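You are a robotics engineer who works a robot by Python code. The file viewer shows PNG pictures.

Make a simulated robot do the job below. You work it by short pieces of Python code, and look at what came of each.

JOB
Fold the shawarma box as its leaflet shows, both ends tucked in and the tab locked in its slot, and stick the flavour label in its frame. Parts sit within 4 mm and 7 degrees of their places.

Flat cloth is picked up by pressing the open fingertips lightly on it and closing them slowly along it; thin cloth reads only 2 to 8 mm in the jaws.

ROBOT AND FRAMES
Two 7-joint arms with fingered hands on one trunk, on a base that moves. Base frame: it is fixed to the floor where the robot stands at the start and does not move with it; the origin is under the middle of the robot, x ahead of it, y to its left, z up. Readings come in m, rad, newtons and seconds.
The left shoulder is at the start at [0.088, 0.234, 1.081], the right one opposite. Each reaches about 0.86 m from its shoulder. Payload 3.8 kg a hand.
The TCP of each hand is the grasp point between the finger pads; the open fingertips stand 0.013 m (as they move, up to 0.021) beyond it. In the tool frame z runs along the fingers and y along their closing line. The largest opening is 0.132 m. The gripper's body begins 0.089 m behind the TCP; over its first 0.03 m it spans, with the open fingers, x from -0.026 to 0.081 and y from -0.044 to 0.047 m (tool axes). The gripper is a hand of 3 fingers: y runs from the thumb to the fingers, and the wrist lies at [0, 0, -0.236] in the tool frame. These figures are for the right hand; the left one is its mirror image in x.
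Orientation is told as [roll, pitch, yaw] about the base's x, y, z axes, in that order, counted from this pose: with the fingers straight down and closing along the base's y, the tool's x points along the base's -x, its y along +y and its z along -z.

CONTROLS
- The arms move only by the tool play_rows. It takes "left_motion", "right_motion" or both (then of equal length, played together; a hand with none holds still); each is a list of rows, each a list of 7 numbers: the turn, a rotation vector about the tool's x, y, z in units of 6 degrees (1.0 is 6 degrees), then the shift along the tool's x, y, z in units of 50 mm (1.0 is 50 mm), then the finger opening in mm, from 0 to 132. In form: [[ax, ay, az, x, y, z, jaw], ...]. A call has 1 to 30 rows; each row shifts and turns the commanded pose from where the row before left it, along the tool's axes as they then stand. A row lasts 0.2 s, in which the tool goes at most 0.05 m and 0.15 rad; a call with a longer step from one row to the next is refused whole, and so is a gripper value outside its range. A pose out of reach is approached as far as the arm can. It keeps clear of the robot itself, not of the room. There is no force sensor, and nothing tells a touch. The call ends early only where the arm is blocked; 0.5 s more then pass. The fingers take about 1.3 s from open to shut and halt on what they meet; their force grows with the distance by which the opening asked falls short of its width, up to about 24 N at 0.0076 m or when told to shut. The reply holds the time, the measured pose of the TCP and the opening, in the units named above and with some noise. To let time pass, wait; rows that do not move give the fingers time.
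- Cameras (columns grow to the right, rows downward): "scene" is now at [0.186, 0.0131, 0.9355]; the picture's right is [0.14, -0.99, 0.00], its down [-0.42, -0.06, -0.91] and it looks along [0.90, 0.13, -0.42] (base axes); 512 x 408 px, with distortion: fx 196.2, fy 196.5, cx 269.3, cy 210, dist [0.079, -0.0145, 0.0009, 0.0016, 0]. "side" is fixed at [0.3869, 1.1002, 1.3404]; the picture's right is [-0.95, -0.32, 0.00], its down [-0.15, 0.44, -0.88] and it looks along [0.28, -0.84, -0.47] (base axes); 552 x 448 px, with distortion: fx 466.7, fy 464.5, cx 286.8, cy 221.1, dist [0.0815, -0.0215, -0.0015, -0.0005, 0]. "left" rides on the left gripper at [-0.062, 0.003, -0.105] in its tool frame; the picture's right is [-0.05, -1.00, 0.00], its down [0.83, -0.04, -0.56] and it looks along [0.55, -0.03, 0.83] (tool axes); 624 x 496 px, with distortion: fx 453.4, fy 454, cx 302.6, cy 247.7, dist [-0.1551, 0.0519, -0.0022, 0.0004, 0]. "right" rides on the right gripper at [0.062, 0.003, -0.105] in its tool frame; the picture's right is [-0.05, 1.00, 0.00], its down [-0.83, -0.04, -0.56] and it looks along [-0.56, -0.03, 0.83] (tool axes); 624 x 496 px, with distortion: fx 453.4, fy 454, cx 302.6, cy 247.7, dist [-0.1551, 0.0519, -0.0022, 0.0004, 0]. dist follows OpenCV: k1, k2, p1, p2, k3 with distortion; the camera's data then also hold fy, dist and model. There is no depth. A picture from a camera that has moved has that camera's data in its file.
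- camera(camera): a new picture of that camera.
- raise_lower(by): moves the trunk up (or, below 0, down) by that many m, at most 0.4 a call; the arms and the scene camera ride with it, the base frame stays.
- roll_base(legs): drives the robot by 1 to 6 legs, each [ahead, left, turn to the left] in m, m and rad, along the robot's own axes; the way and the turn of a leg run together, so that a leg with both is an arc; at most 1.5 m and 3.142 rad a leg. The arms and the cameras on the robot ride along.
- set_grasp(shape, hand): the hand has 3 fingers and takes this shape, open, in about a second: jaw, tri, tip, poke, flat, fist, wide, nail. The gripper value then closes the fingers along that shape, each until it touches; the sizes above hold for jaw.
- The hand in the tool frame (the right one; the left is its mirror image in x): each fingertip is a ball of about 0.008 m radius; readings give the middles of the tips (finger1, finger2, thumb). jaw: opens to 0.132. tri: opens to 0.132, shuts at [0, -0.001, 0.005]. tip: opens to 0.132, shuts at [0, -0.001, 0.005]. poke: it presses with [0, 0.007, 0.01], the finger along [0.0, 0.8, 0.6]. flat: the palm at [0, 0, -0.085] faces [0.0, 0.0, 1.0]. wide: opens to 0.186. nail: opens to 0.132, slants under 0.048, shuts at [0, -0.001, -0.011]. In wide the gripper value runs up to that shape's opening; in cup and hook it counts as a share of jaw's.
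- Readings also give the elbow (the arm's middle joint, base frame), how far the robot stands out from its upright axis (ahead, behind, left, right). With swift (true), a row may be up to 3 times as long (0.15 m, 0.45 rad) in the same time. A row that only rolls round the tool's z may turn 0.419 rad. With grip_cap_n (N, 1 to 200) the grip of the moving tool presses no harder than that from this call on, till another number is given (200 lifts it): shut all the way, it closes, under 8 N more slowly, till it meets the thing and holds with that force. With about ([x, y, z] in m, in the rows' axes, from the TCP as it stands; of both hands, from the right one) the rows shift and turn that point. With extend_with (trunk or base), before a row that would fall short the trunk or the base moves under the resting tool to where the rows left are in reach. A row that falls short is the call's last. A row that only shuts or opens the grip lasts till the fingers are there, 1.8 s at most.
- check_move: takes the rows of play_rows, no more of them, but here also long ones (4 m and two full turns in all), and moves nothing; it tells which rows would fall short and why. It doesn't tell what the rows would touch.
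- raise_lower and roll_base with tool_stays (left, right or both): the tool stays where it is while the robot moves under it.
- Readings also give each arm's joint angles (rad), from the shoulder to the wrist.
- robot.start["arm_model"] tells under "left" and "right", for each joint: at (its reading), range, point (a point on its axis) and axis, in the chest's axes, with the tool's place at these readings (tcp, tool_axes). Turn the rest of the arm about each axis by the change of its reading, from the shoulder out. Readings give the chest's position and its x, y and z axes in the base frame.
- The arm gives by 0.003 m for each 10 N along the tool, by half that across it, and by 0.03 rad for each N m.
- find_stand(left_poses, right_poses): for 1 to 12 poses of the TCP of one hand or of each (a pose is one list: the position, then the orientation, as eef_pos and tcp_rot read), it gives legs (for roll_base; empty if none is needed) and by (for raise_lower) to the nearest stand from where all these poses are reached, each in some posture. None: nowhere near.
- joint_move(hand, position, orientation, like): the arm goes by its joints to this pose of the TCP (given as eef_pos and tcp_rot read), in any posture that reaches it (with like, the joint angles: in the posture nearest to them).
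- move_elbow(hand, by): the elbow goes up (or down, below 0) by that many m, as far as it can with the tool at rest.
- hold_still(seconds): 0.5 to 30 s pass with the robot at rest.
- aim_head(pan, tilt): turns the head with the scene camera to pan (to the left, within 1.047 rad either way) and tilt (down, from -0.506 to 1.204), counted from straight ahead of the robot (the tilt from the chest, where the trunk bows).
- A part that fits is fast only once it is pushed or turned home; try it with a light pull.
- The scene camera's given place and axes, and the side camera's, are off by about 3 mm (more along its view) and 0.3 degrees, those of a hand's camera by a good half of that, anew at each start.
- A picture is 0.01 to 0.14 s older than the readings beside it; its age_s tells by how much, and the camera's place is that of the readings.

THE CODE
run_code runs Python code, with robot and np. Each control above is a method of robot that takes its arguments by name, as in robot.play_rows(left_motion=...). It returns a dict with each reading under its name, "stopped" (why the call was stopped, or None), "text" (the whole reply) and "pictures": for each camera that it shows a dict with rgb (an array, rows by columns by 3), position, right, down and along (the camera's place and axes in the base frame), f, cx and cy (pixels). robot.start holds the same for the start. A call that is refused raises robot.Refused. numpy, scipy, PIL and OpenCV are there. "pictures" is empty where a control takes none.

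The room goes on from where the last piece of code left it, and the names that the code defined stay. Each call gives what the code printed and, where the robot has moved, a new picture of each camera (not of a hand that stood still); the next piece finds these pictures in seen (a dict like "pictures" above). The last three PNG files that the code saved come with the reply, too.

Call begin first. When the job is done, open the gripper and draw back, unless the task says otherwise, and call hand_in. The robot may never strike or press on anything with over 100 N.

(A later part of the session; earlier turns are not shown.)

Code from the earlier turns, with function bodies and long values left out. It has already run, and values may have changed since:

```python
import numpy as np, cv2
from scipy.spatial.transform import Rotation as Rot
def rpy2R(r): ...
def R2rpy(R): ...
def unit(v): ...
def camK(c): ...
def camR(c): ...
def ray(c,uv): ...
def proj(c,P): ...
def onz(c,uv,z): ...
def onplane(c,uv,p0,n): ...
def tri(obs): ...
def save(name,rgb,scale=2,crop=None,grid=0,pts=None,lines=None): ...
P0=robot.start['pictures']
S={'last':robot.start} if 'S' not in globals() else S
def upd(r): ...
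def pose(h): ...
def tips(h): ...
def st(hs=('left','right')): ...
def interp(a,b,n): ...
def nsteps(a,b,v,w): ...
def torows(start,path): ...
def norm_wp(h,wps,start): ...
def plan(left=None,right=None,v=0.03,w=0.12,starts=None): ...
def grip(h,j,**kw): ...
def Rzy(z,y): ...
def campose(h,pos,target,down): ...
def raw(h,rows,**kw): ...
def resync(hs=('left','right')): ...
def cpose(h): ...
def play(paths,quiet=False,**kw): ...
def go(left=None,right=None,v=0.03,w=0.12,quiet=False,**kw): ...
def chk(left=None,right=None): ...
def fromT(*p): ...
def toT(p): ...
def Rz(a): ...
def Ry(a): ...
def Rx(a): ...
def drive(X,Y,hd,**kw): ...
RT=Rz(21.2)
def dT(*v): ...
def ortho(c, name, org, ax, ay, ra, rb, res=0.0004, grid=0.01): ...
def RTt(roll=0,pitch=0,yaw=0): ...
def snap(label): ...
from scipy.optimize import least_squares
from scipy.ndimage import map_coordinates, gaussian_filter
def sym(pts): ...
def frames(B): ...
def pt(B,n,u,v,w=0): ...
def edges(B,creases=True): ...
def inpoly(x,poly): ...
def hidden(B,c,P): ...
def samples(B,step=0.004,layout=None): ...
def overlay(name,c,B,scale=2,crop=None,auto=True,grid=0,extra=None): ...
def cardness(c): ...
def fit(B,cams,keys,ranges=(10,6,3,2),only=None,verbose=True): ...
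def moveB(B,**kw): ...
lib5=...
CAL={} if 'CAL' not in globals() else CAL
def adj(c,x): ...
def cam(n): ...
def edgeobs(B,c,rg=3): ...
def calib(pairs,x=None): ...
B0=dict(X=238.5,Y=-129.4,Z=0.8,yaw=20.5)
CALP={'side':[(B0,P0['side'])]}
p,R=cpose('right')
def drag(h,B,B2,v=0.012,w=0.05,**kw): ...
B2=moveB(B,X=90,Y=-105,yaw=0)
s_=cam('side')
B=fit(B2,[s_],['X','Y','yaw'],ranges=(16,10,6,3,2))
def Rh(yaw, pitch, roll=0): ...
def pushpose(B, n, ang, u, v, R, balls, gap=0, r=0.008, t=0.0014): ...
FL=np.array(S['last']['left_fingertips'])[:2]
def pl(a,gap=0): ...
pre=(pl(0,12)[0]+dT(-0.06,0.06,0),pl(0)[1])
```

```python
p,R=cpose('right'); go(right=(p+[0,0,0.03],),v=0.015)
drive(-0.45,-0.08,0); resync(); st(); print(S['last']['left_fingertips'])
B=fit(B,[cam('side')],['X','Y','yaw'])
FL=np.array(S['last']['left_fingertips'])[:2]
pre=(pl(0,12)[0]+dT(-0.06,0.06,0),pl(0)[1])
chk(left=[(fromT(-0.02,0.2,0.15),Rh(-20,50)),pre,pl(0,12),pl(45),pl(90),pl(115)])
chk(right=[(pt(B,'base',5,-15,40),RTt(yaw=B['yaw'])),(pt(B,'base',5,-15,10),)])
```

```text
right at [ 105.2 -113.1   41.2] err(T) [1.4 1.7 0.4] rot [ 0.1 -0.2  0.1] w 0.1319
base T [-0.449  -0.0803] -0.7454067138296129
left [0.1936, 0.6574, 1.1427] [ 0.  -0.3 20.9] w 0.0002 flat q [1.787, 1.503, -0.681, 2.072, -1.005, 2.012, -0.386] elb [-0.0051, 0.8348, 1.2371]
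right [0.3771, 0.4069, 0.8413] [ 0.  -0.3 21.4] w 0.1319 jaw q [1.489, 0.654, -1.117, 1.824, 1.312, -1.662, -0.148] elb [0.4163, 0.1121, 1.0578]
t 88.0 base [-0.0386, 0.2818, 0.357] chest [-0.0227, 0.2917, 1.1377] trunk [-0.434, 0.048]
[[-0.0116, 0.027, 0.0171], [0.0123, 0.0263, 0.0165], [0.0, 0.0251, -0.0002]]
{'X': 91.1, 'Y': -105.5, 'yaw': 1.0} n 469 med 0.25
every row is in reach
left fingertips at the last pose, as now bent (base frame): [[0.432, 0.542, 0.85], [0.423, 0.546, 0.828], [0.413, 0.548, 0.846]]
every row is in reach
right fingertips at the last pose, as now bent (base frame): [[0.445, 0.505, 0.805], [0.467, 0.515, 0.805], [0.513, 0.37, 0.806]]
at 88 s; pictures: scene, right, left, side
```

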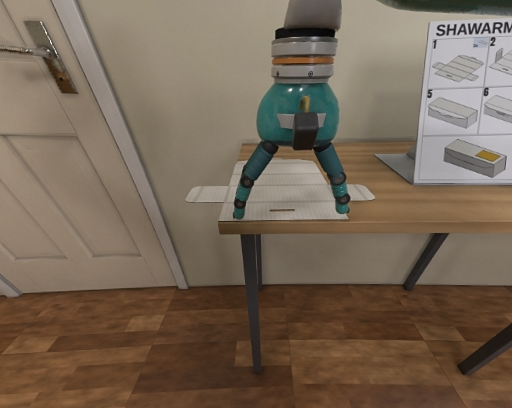

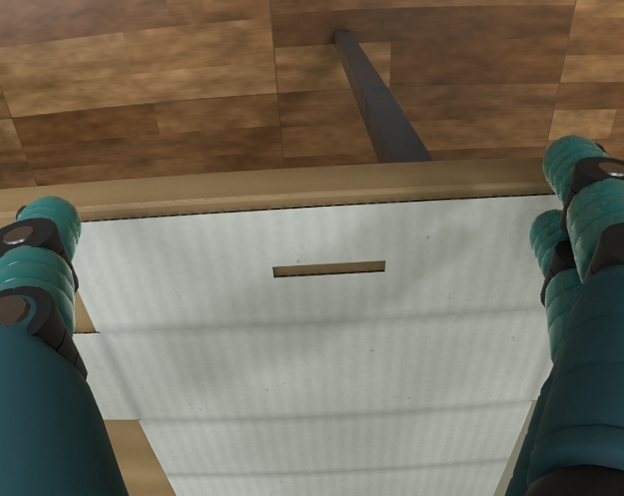

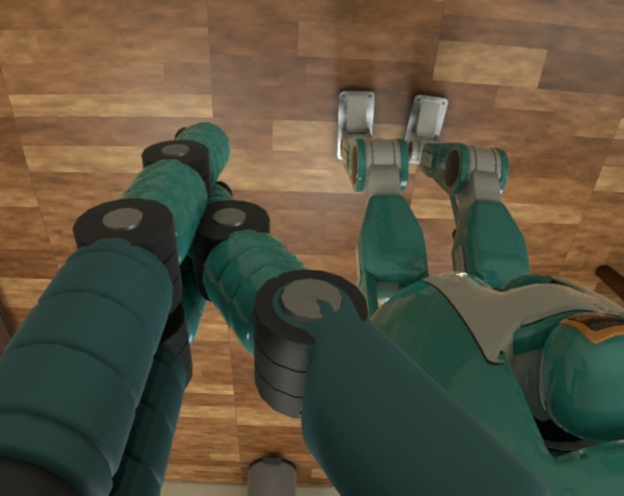

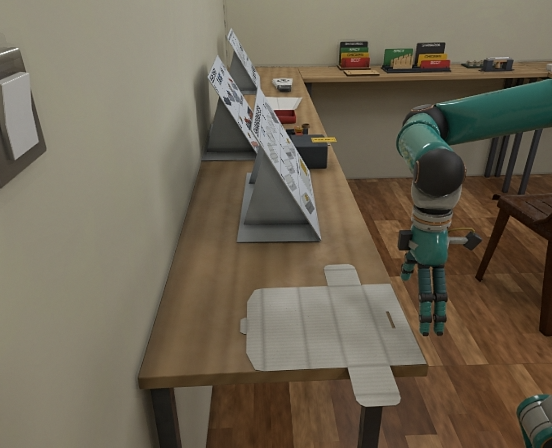

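```python
go(right=[(pt(B,'base',5,-15,40),RTt(yaw=B['yaw'])),(pt(B,'base',5,-15,18),)])
go(right=(pt(B,'base',5,-15,10),),v=0.004)
for j in (132,80,40,20):
    grip('left',j); upd(robot.hold_still(seconds=0.5)); print(j,S['last']['left_fingertips'],S['last']['left_gripper_width'])
```

```text
right at [  96.7 -121.8   14.6] err(T) [ 0.4 -1.4 -4.2] rot [ 0.2 -0.1 -0.2] w 0.1319
  right at [  96.4 -121.6   12.8] err(T) [ 0.  -1.2  2. ] rot [ 0.3 -0.1 -0.4] w 0.1316
132 [[-0.0116, 0.027, 0.0171], [0.0123, 0.0263, 0.0165], [-0.0003, 0.0248, 0.0002]] 0.0002
80 [[-0.0116, 0.027, 0.0171], [0.0123, 0.0263, 0.0165], [-0.0003, 0.0255, -0.0008]] 0.0002
40 [[-0.0116, 0.027, 0.0171], [0.0123, 0.0263, 0.0165], [-0.0003, 0.0255, -0.0008]] 0.0002
20 [[-0.0116, 0.027, 0.0171], [0.0123, 0.0263, 0.0165], [-0.0003, 0.0255, -0.0008]] 0.0002
at 114 s; pictures: scene, right, side
```

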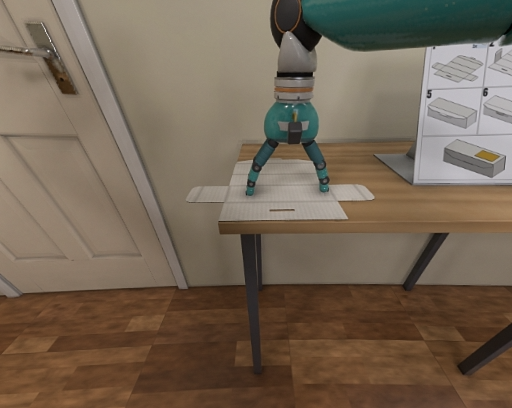

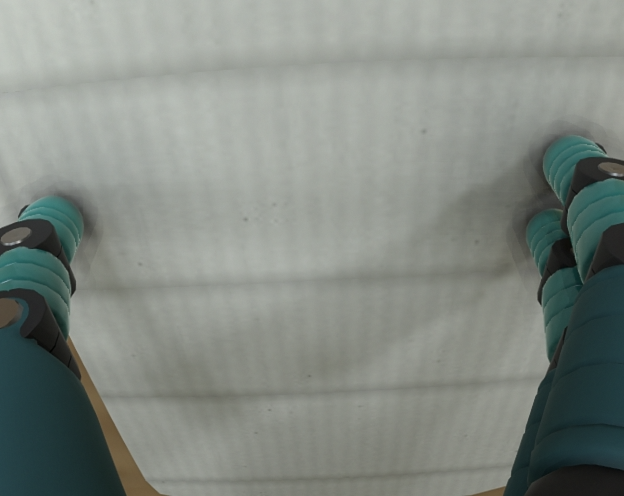

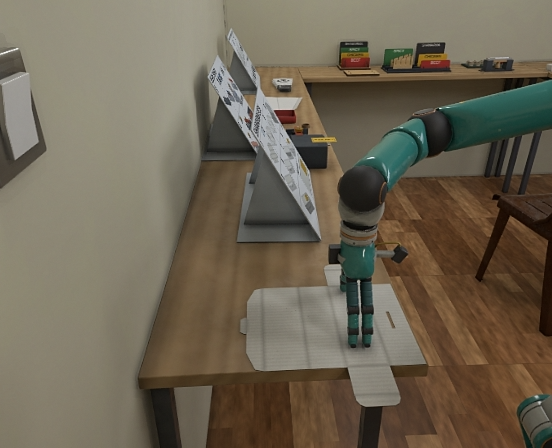

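```python
go(left=[(fromT(-0.02,0.2,0.15),Rh(-20,50)),pre]); go(left=pl(0,10),v=0.015); st()
print(toT(tips('left'))*1000)
upd(robot.aim_head(pan=0.05,tilt=0.45))
sc_=cam('scene'); 
Bs=fit(B,[cam('side')],['X','Y','yaw'])
CALP['scene']=[(Bs,sc_['raw'])]; CAL['scene']=calib(CALP['scene'])
overlay('a.png',cam('scene'),Bs,extra=tips('left'))
```

```text
left at [-11.4  93.  -32.5] err(T) [-1.3  3.1 -0.3] rot [-0.  -0.1  0.1] w 0.0002
  left at [ 48.6  32.5 -32. ] err(T) [-1.3  2.6 -1.8] rot [0.1 0.1 0.1] w 0.0002
left [0.3845, 0.5669, 0.768] [-14.4 -89.9  -9.3] w 0.0002 flat q [0.45, 0.82, -0.784, 1.669, -2.485, -0.365, -1.548] elb [-0.0866, 0.7495, 0.8996]
right [0.484, 0.4414, 0.8139] [ 0.  -0.1 22.1] w 0.1315 jaw q [1.541, 0.532, -1.122, 1.293, 1.288, -1.566, -0.55] elb [0.4086, 0.1527, 1.0619]
t 120.2 base [-0.0388, 0.2817, 0.357] chest [-0.022, 0.2903, 1.1385] trunk [-0.434, 0.048]
[[ 79.7462  39.577  -20.4418]
 [ 78.7901  39.5268 -44.3404]
 [ 65.9948  51.1648 -31.71  ]]
{'X': 91.1, 'Y': -105.3, 'yaw': 1.0} n 419 med 0.27
cal [ 0.57   -3.6701 -4.5912  0.3787 -0.3164 -0.0225] med 0.27176915547237646
at 121 s; pictures: scene, left, side, a.png
```

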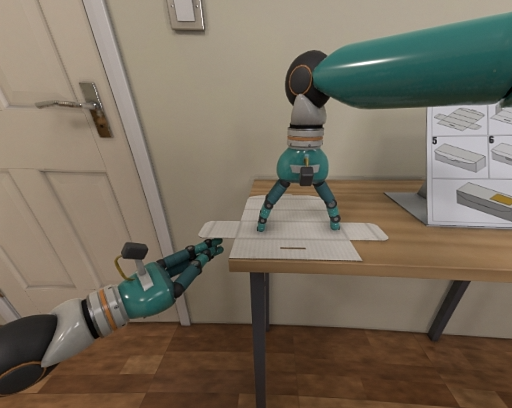

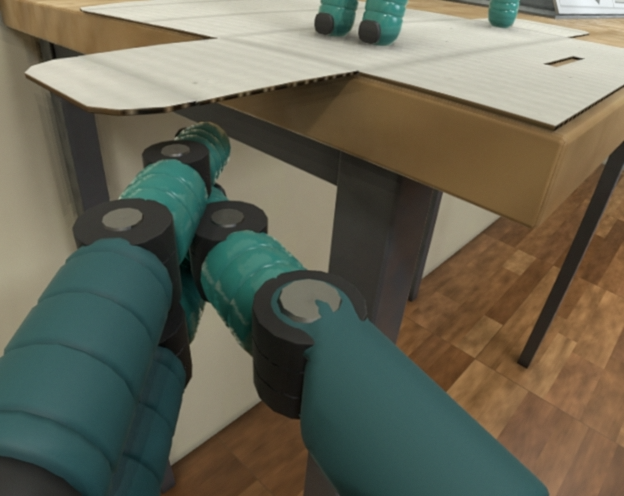

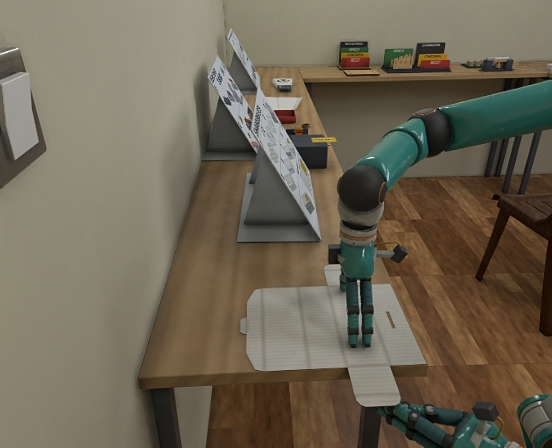

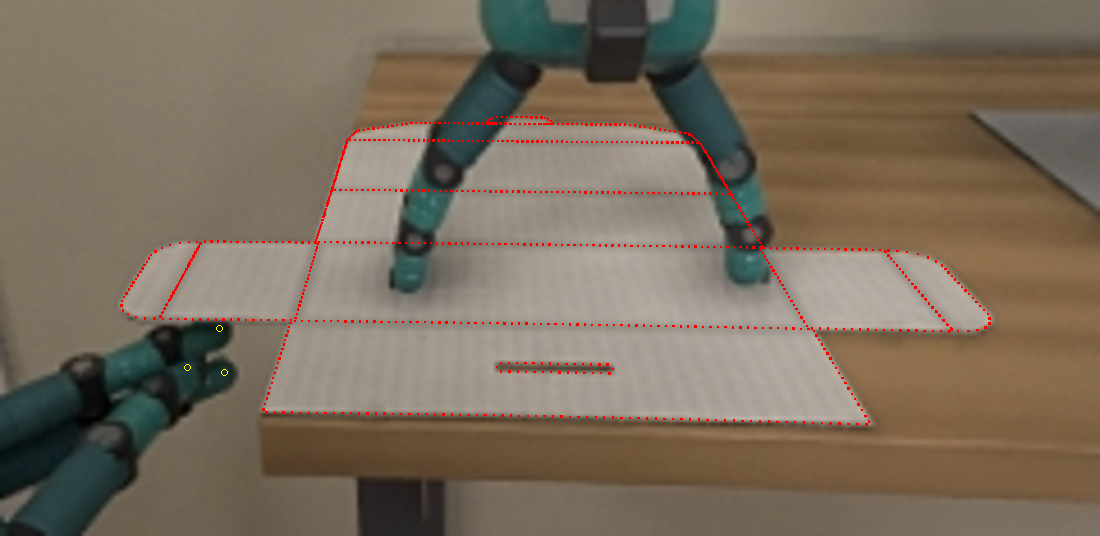

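```python
def scan(B,cams,key,lo,hi,step=2,only=None):
    best=[]
    G=[]
    for c in cams:
        g=gaussian_filter(np.asarray(c['rgb']).astype(float)[...,2],0.8); G.append(np.gradient(g))
    for a in np.arange(lo,hi+.1,step):
        b=moveB(B,**{key:a});P,D,L,meta=samples(b);use=np.array([(n in only) and not cr for n,cr in meta]);sc=0
        for c,(gy,gx) in zip(cams,G):
            ok=use&~hidden(b,c,P)
            if not ok.any(): continue
            uv=proj(c,P[ok]);t=proj(c,P[ok]+0.001*D[ok])-uv;t/=np.linalg.norm(t,axis=1)[:,None]+1e-9
            X=map_coordinates(gx,[uv[:,1],uv[:,0]],order=1);Y=map_coordinates(gy,[uv[:,1],uv[:,0]],order=1)
            sc+=np.minimum(np.abs(-t[:,1]*X+t[:,0]*Y),8).sum()
        best.append((sc,a))
    return float(max(best)[1])
def meas(B,key,only,cams=('side','scene'),lo=-10,hi=140,also=('X','Y','yaw')):
    cs=[cam(n) for n in cams]; a=scan(B,cs,key,lo,hi,only=only)
    b=fit(moveB(B,**{key:a}),cs,[key,*also],ranges=(4,3,2)); return b,cs
go(left=[pl(a) for a in range(0,51,10)],v=0.006)
b,cs=meas(B,'endL',['endL','tonL']); overlay('a.png',cs[1],b,extra=tips('left'))
go(left=[pl(a) for a in range(40,-1,-10)]+[pl(0,5)],v=0.008)
b,cs=meas(B,'endL',['endL','tonL']); overlay('b.png',cs[1],b,extra=tips('left'))
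```

```text
left at [48.3 31.4 21.5] err(T) [-1.8  1.   0.5] rot [-0.1  0.2  0.3] w 0.0002
{'endL': 45.4, 'X': 91.1, 'Y': -105.3, 'yaw': 1.0} n 816 med 0.26
  left at [ 47.1  31.7 -23.4] err(T) [-2.8  1.8  1.8] rot [-0.   0.1 -0. ] w 0.0002
{'endL': 21.5, 'X': 91.1, 'Y': -105.3, 'yaw': 1.0} n 785 med 0.25
at 127 s; pictures: scene, left, side, a.png, b.png
```

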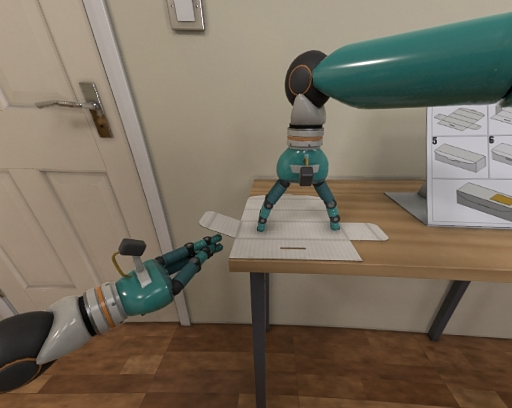

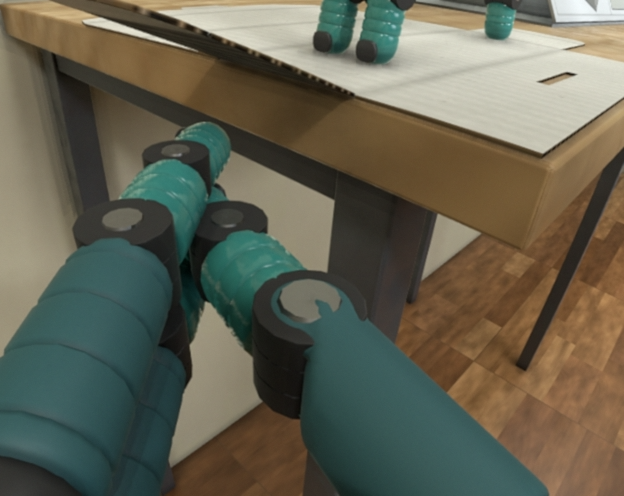

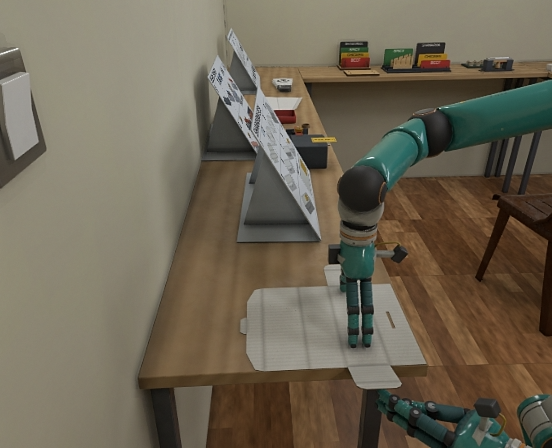

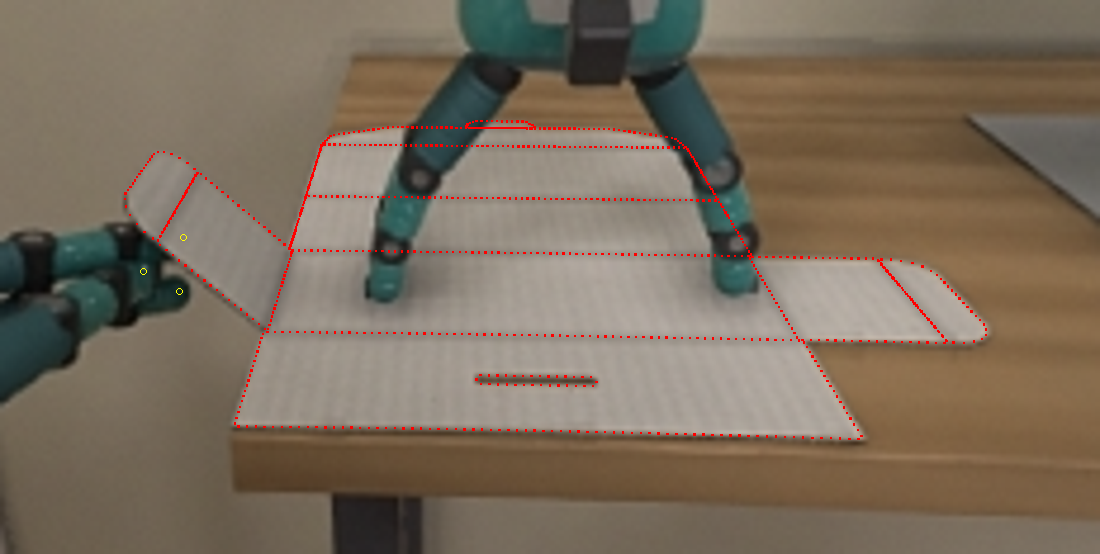

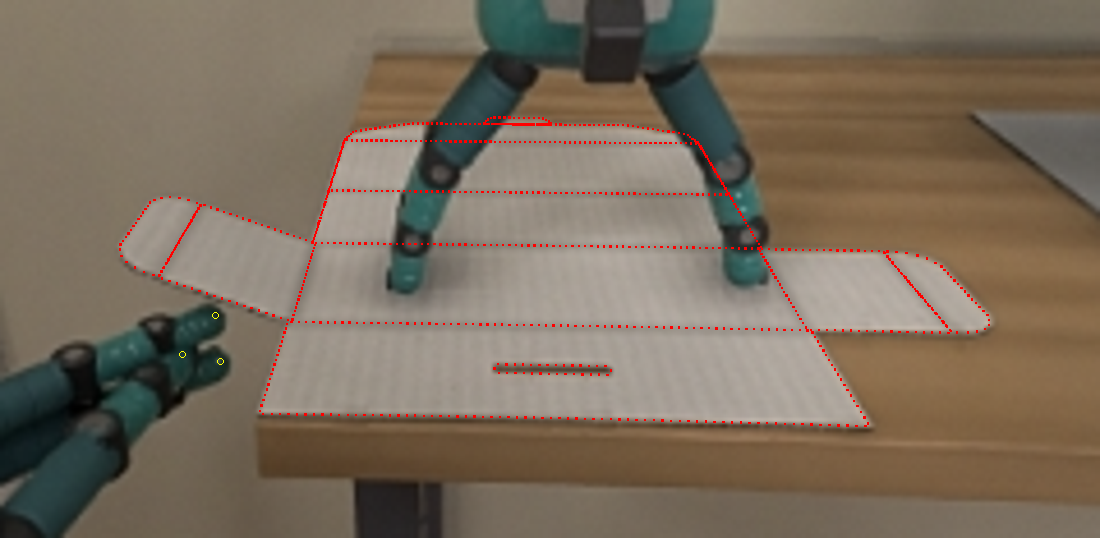

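```python
go(left=[pl(a) for a in range(10,101,10)]+[pl(104)],v=0.008)
b,cs=meas(B,'endL',['endL','tonL']); overlay('a.png',cs[1],b,extra=tips('left')); save('c.png',cam('left'),1.5)
go(left=[pl(a) for a in range(100,54,-15)],v=0.008)
b,cs=meas(B,'endL',['endL','tonL'])
robot.hold_still(seconds=5)
b,cs=meas(B,'endL',['endL','tonL']); overlay('b.png',cs[1],b,extra=tips('left'))
```

```text
left at [48.8 -6.6 46.3] err(T) [-2.9  0.7 -0.3] rot [-0.3 -0.   0.3] w 0.0002
{'endL': 98.2, 'X': 91.2, 'Y': -105.1, 'yaw': 0.9} n 735 med 0.27
  left at [48.7 30.5 24.2] err(T) [-1.5  2.4 -0.8] rot [ 0.2 -0.   0.1] w 0.0002
{'endL': 62.0, 'X': 91.1, 'Y': -105.4, 'yaw': 1.0} n 766 med 0.27
{'endL': 62.1, 'X': 91.1, 'Y': -105.3, 'yaw': 1.0} n 763 med 0.26
at 139 s; pictures: scene, left, side, a.png, c.png, b.png
```

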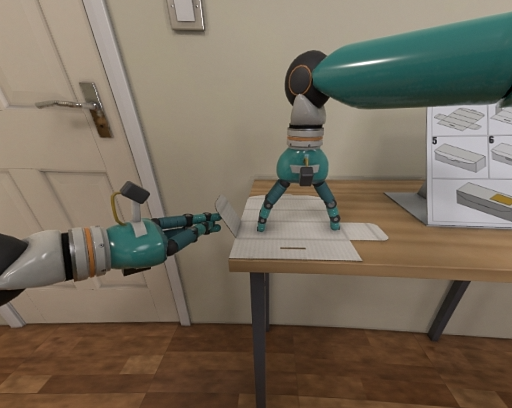

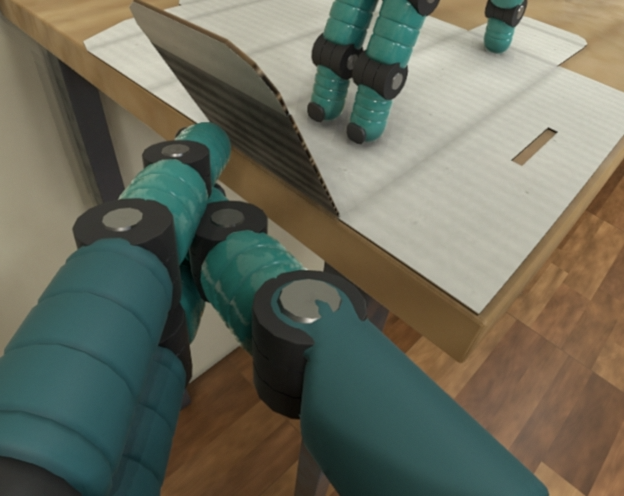

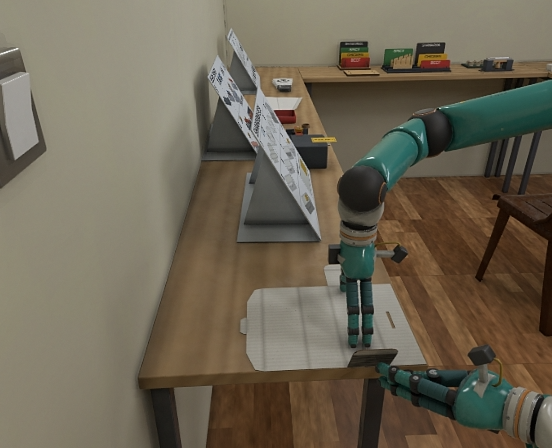

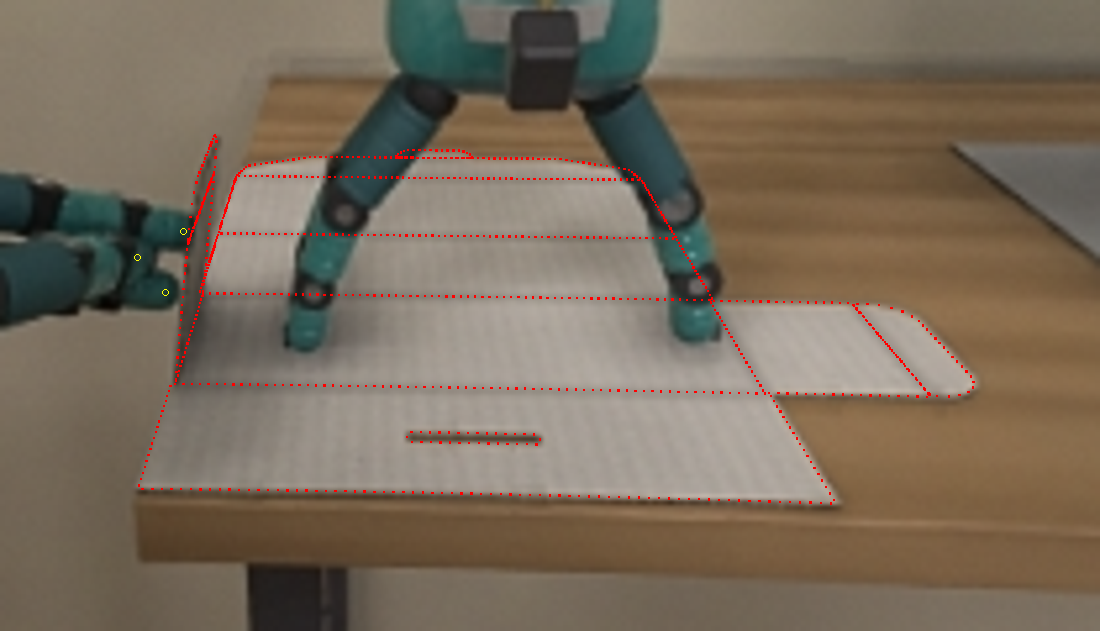

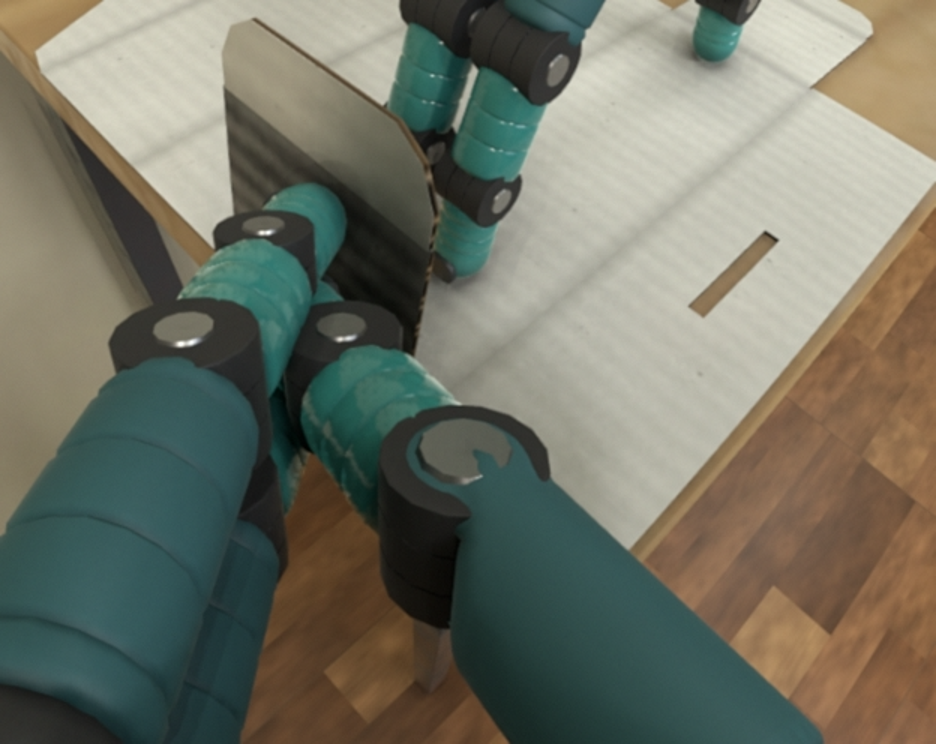

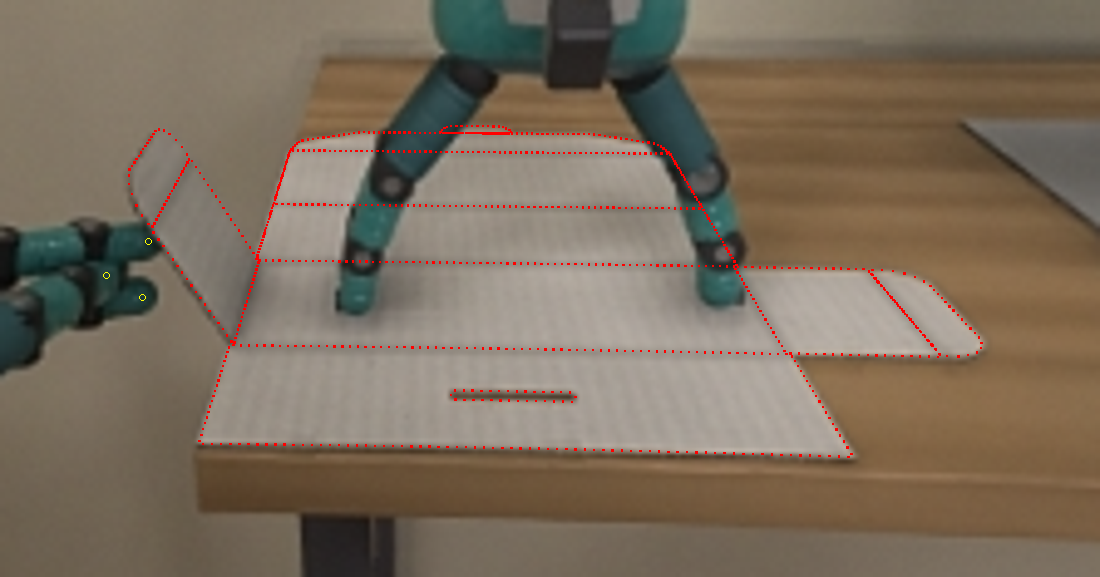

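```python
import time
go(left=[pl(a) for a in range(60,101,10)]+[pl(104)],v=0.008)
b,cs=meas(B,'endL',['endL','tonL'])
t0=time.time(); robot.hold_still(seconds=20); print('wall',time.time()-t0)
b,cs=meas(B,'endL',['endL','tonL'])
go(left=[pl(a) for a in range(100,54,-15)],v=0.008)
b,cs=meas(B,'endL',['endL','tonL'])
robot.hold_still(seconds=10)
b,cs=meas(B,'endL',['endL','tonL'])
```

```text
  left at [49.4 -4.3 47.5] err(T) [-2.4  2.9  0.9] rot [-0.1  0.1 -0.4] w 0.0002
{'endL': 96.4, 'X': 91.2, 'Y': -105.1, 'yaw': 0.9} n 727 med 0.27
wall 12.730817794799805
{'endL': 96.3, 'X': 91.2, 'Y': -105.1, 'yaw': 0.9} n 729 med 0.26
  left at [48.2 31.5 23.6] err(T) [-2.1  3.3 -1.4] rot [-0.   0.1 -0.3] w 0.0002
{'endL': 74.0, 'X': 91.1, 'Y': -105.3, 'yaw': 1.0} n 781 med 0.26
{'endL': 107.2, 'X': 91.1, 'Y': -105.1, 'yaw': 1.0} n 757 med 0.26
at 174 s; pictures: scene, side
```

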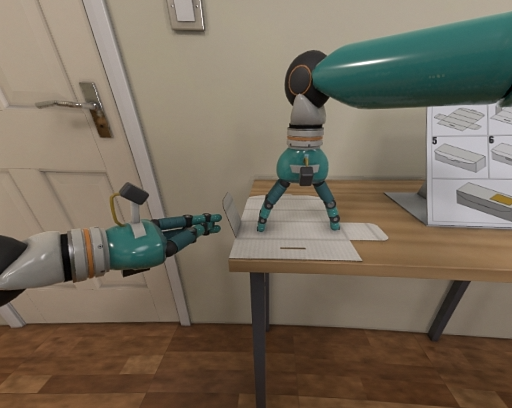

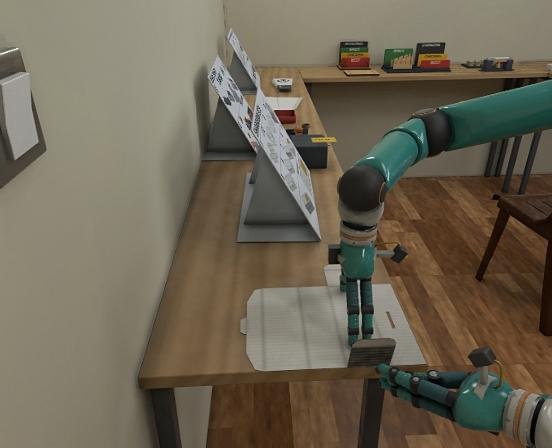

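```python
b,cs=meas(B,'endL',['endL','tonL'],lo=50,hi=90); overlay('a.png',cs[1],b)
go(left=[pl(a) for a in range(60,101,10)]+[pl(104)],v=0.008)
b,cs=meas(B,'endL',['endL','tonL'],lo=88,hi=104)
robot.hold_still(seconds=30);robot.hold_still(seconds=30)
go(left=[pl(a) for a in range(100,54,-15)],v=0.008)
b,cs=meas(B,'endL',['endL','tonL'],lo=60,hi=96)
robot.hold_still(seconds=20)
b,cs=meas(B,'endL',['endL','tonL'],lo=60,hi=96); overlay('b.png',cs[1],b)
```

```text
{'endL': 74.2, 'X': 91.1, 'Y': -105.1, 'yaw': 1.0} n 768 med 0.27
  left at [49.2 -5.4 47.5] err(T) [-2.6  1.8  0.9] rot [-0.2  0.1  0.1] w 0.0002
{'endL': 97.5, 'X': 91.1, 'Y': -105.1, 'yaw': 0.9} n 732 med 0.25
  left at [49.4 30.3 26.5] err(T) [-0.9  2.1  1.5] rot [ 0.1 -0.1  0. ] w 0.0002
{'endL': 74.5, 'X': 91.1, 'Y': -105.2, 'yaw': 1.0} n 793 med 0.25
{'endL': 74.7, 'X': 91.1, 'Y': -105.1, 'yaw': 1.0} n 783 med 0.26
at 258 s; pictures: scene, side, a.png, b.png
```

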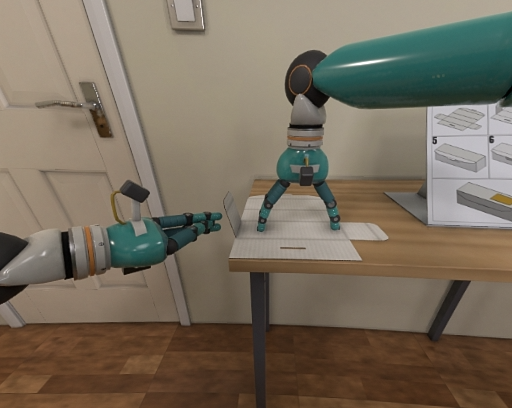

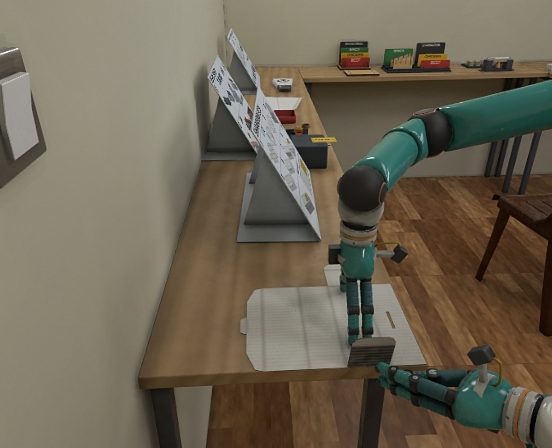

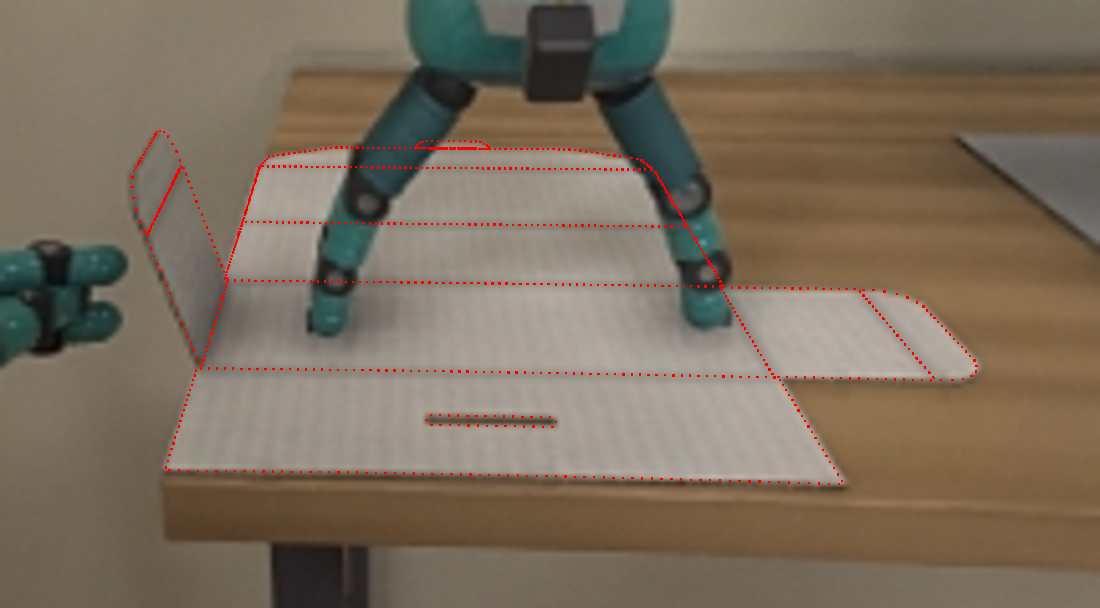

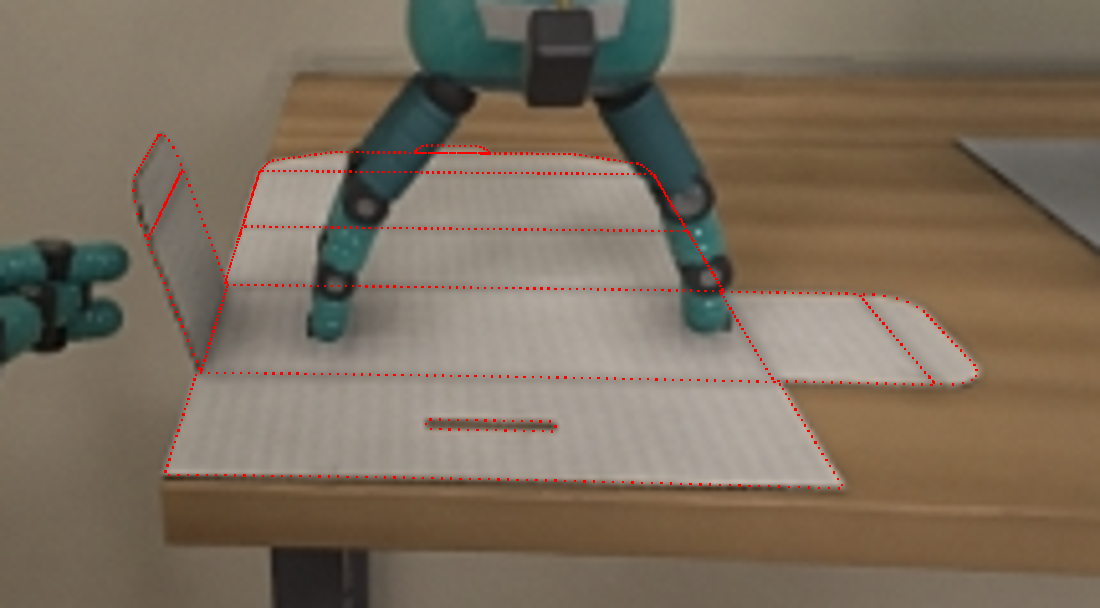

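```python
go(left=[pl(a) for a in range(60,111,10)]+[pl(117)],v=0.008)
b,cs=meas(B,'endL',['endL','tonL'],lo=100,hi=125); overlay('a.png',cs[1],b,extra=tips('left'))
robot.hold_still(seconds=12)
go(left=[pl(a) for a in range(110,64,-15)],v=0.008)
b,cs=meas(B,'endL',['endL','tonL'],lo=76,hi=100); overlay('b.png',cs[1],b)
```

```text
left at [ 50.3 -14.4  46.7] err(T) [-1.6  0.9  0.5] rot [-0.2  0.2 -0.1] w 0.0002
{'endL': 109.6, 'X': 91.2, 'Y': -105.0, 'yaw': 0.9} n 729 med 0.27
  left at [48.7 24.3 31.9] err(T) [-1.8  1.5 -0.4] rot [-0.2 -0.1  0.3] w 0.0002
{'endL': 82.8, 'X': 91.1, 'Y': -105.0, 'yaw': 1.0} n 774 med 0.25
at 275 s; pictures: scene, left, side, a.png, b.png
```

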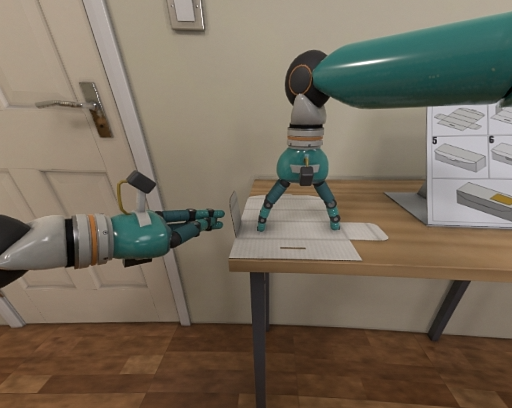

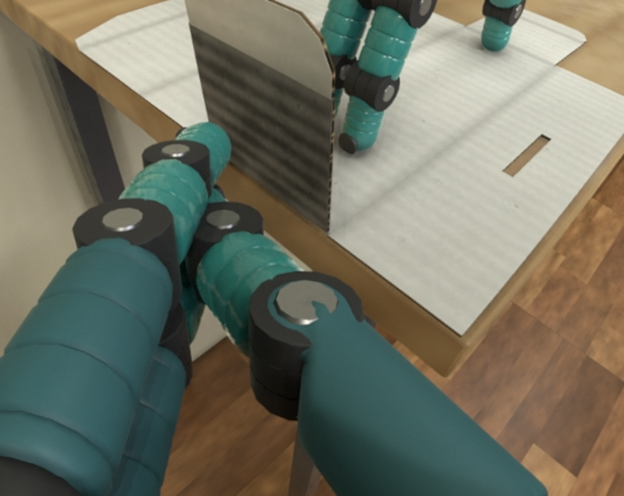

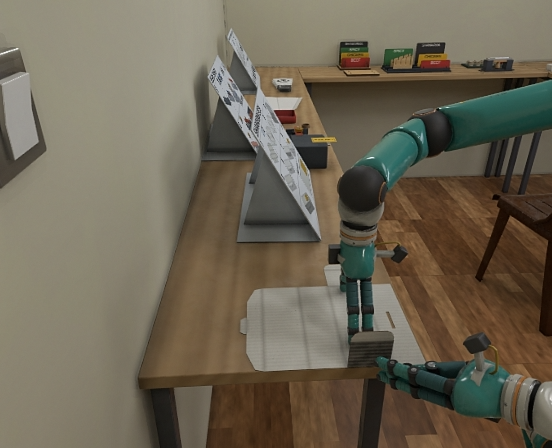

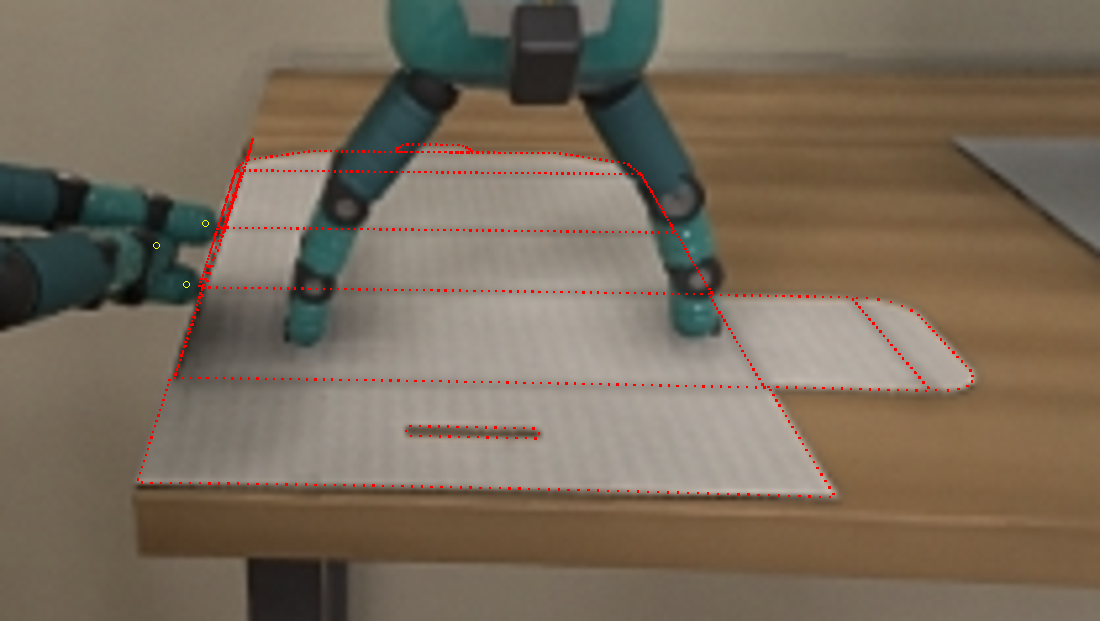

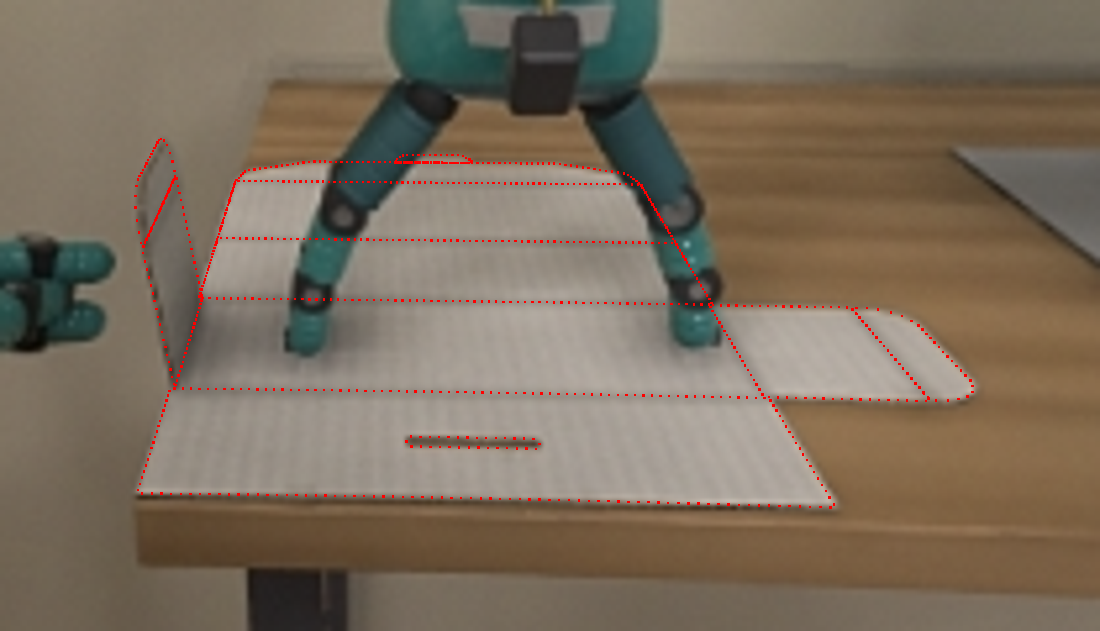

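```python
go(left=[pl(a) for a in range(70,121,10)]+[pl(126)],v=0.008)
b,cs=meas(B,'endL',['endL','tonL'],lo=112,hi=135); overlay('a.png',cs[1],b,extra=tips('left'))
robot.hold_still(seconds=15)
go(left=[pl(a) for a in range(120,74,-15)],v=0.008)
b,cs=meas(B,'endL',['endL','tonL'],lo=80,hi=100); overlay('b.png',cs[1],b)
```

```text
left at [ 48.8 -16.3  46.3] err(T) [-3.2  3.3  0.6] rot [-0.2 -0.1  0.3] w 0.0002
{'endL': 117.2, 'X': 91.2, 'Y': -104.9, 'yaw': 0.9} n 704 med 0.26
  left at [47.9 18.9 39.1] err(T) [-3.   2.7  0.7] rot [0.  0.2 0.2] w 0.0002
{'endL': 89.8, 'X': 91.1, 'Y': -105.1, 'yaw': 1.0} n 763 med 0.26
at 295 s; pictures: scene, left, side, a.png, b.png
```

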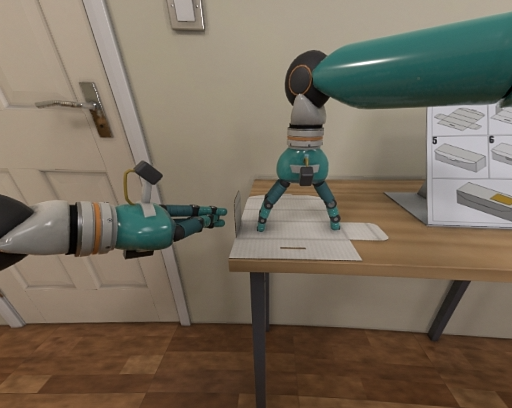

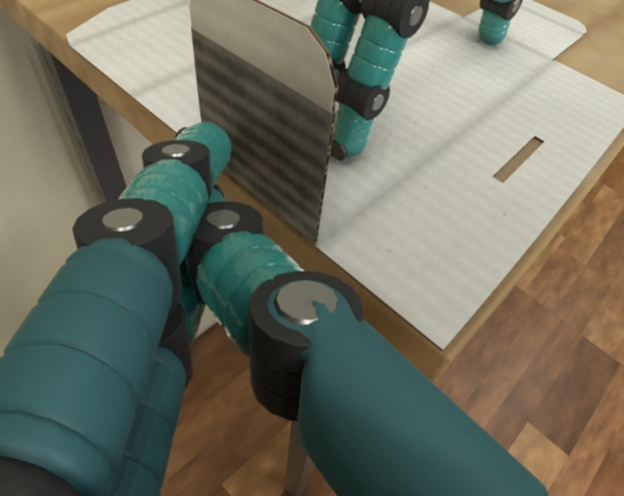

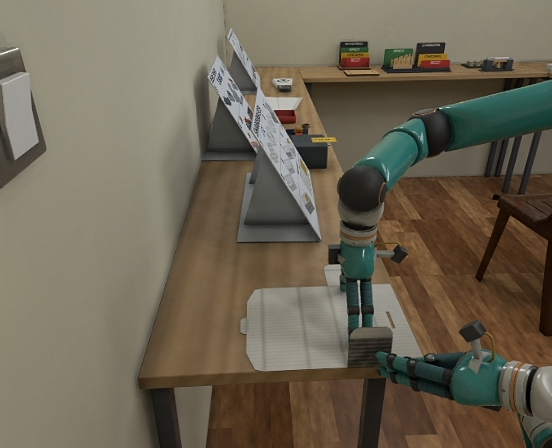

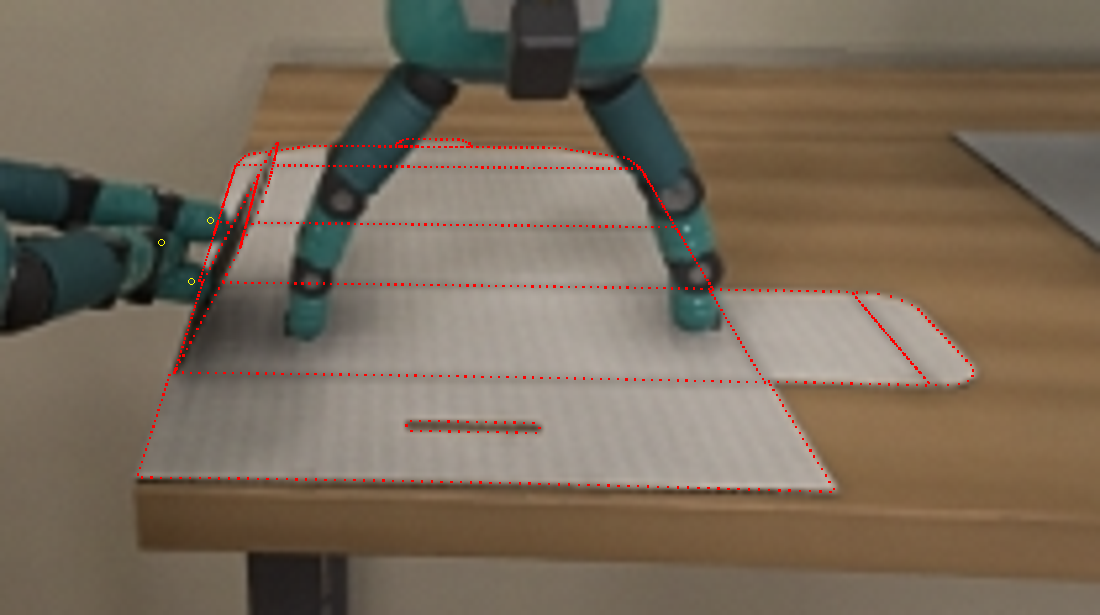

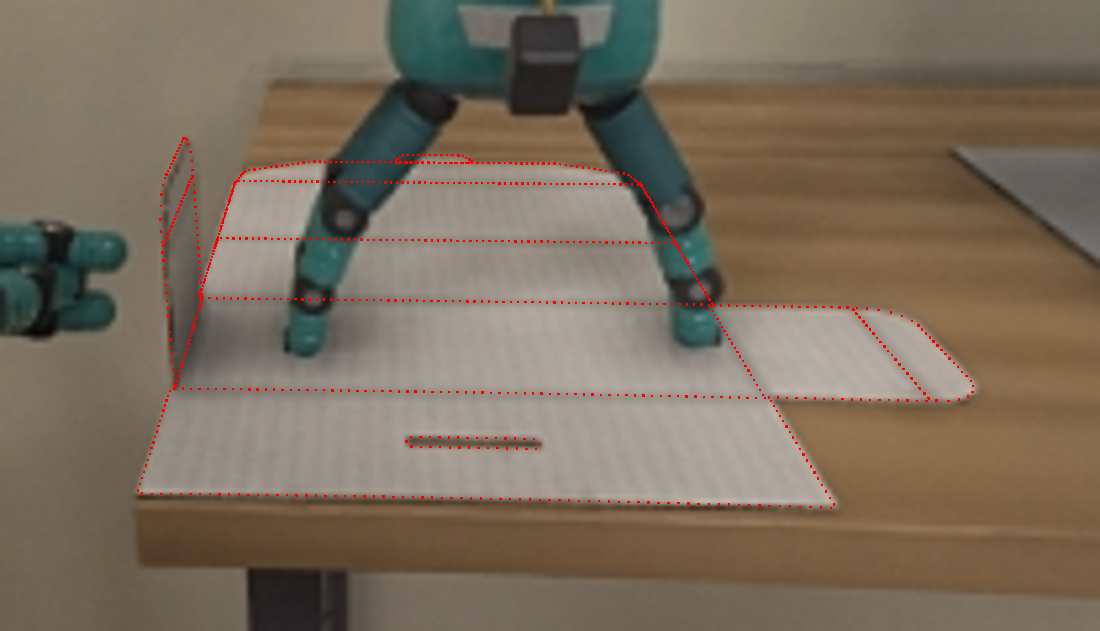

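```python
B=b
p,R=cpose('left'); go(left=[(p+dT(-0.06,0.07,0.03),),(fromT(-0.03,0.14,0.16),RTt())])
upd(robot.set_grasp(shape='jaw',hand='left')); grip('left',132)
p,R=cpose('right'); go(right=[(p+[0,0,0.10],),(fromT(-0.08,-0.40,0.14),RTt())])
st()
pL=(pt(B,'base',24,8,110),RTt(yaw=B['yaw']))
chk(left=[pL,(pt(B,'base',24,8,10),),(pt(moveB(B,X=5),'base',24,8,10),)])
```

```text
left at [-32.1 142.  159.7] err(T) [-2.1  2.  -0.3] rot [ 0.   0.2 -0. ] w 0.0002
  right at [ -80.3 -399.7  139.6] err(T) [-0.3  0.3 -0.4] rot [ 0.3 -0.1 -0. ] w 0.1319
left [0.2686, 0.6394, 0.9586] [-0.1  0.1 21.1] w 0.1316 jaw q [1.292, 1.159, -0.621, 2.103, -1.55, 1.899, -0.382] elb [0.0528, 0.8254, 1.1007]
right [0.4207, 0.1173, 0.9396] [ 0.3 -0.1 21.2] w 0.1319 jaw q [1.161, 1.655, -0.733, 2.239, 1.716, -1.529, -0.651] elb [0.3095, -0.1644, 1.1813]
t 303.7 base [-0.0388, 0.2817, 0.357] chest [-0.0217, 0.2904, 1.1384] trunk [-0.434, 0.048]
every row is in reach
left fingertips at the last pose, as now bent (base frame): [[0.393, 0.513, 0.806], [0.371, 0.504, 0.806], [0.438, 0.371, 0.806]]
at 304 s; pictures: scene, right, left, side
```

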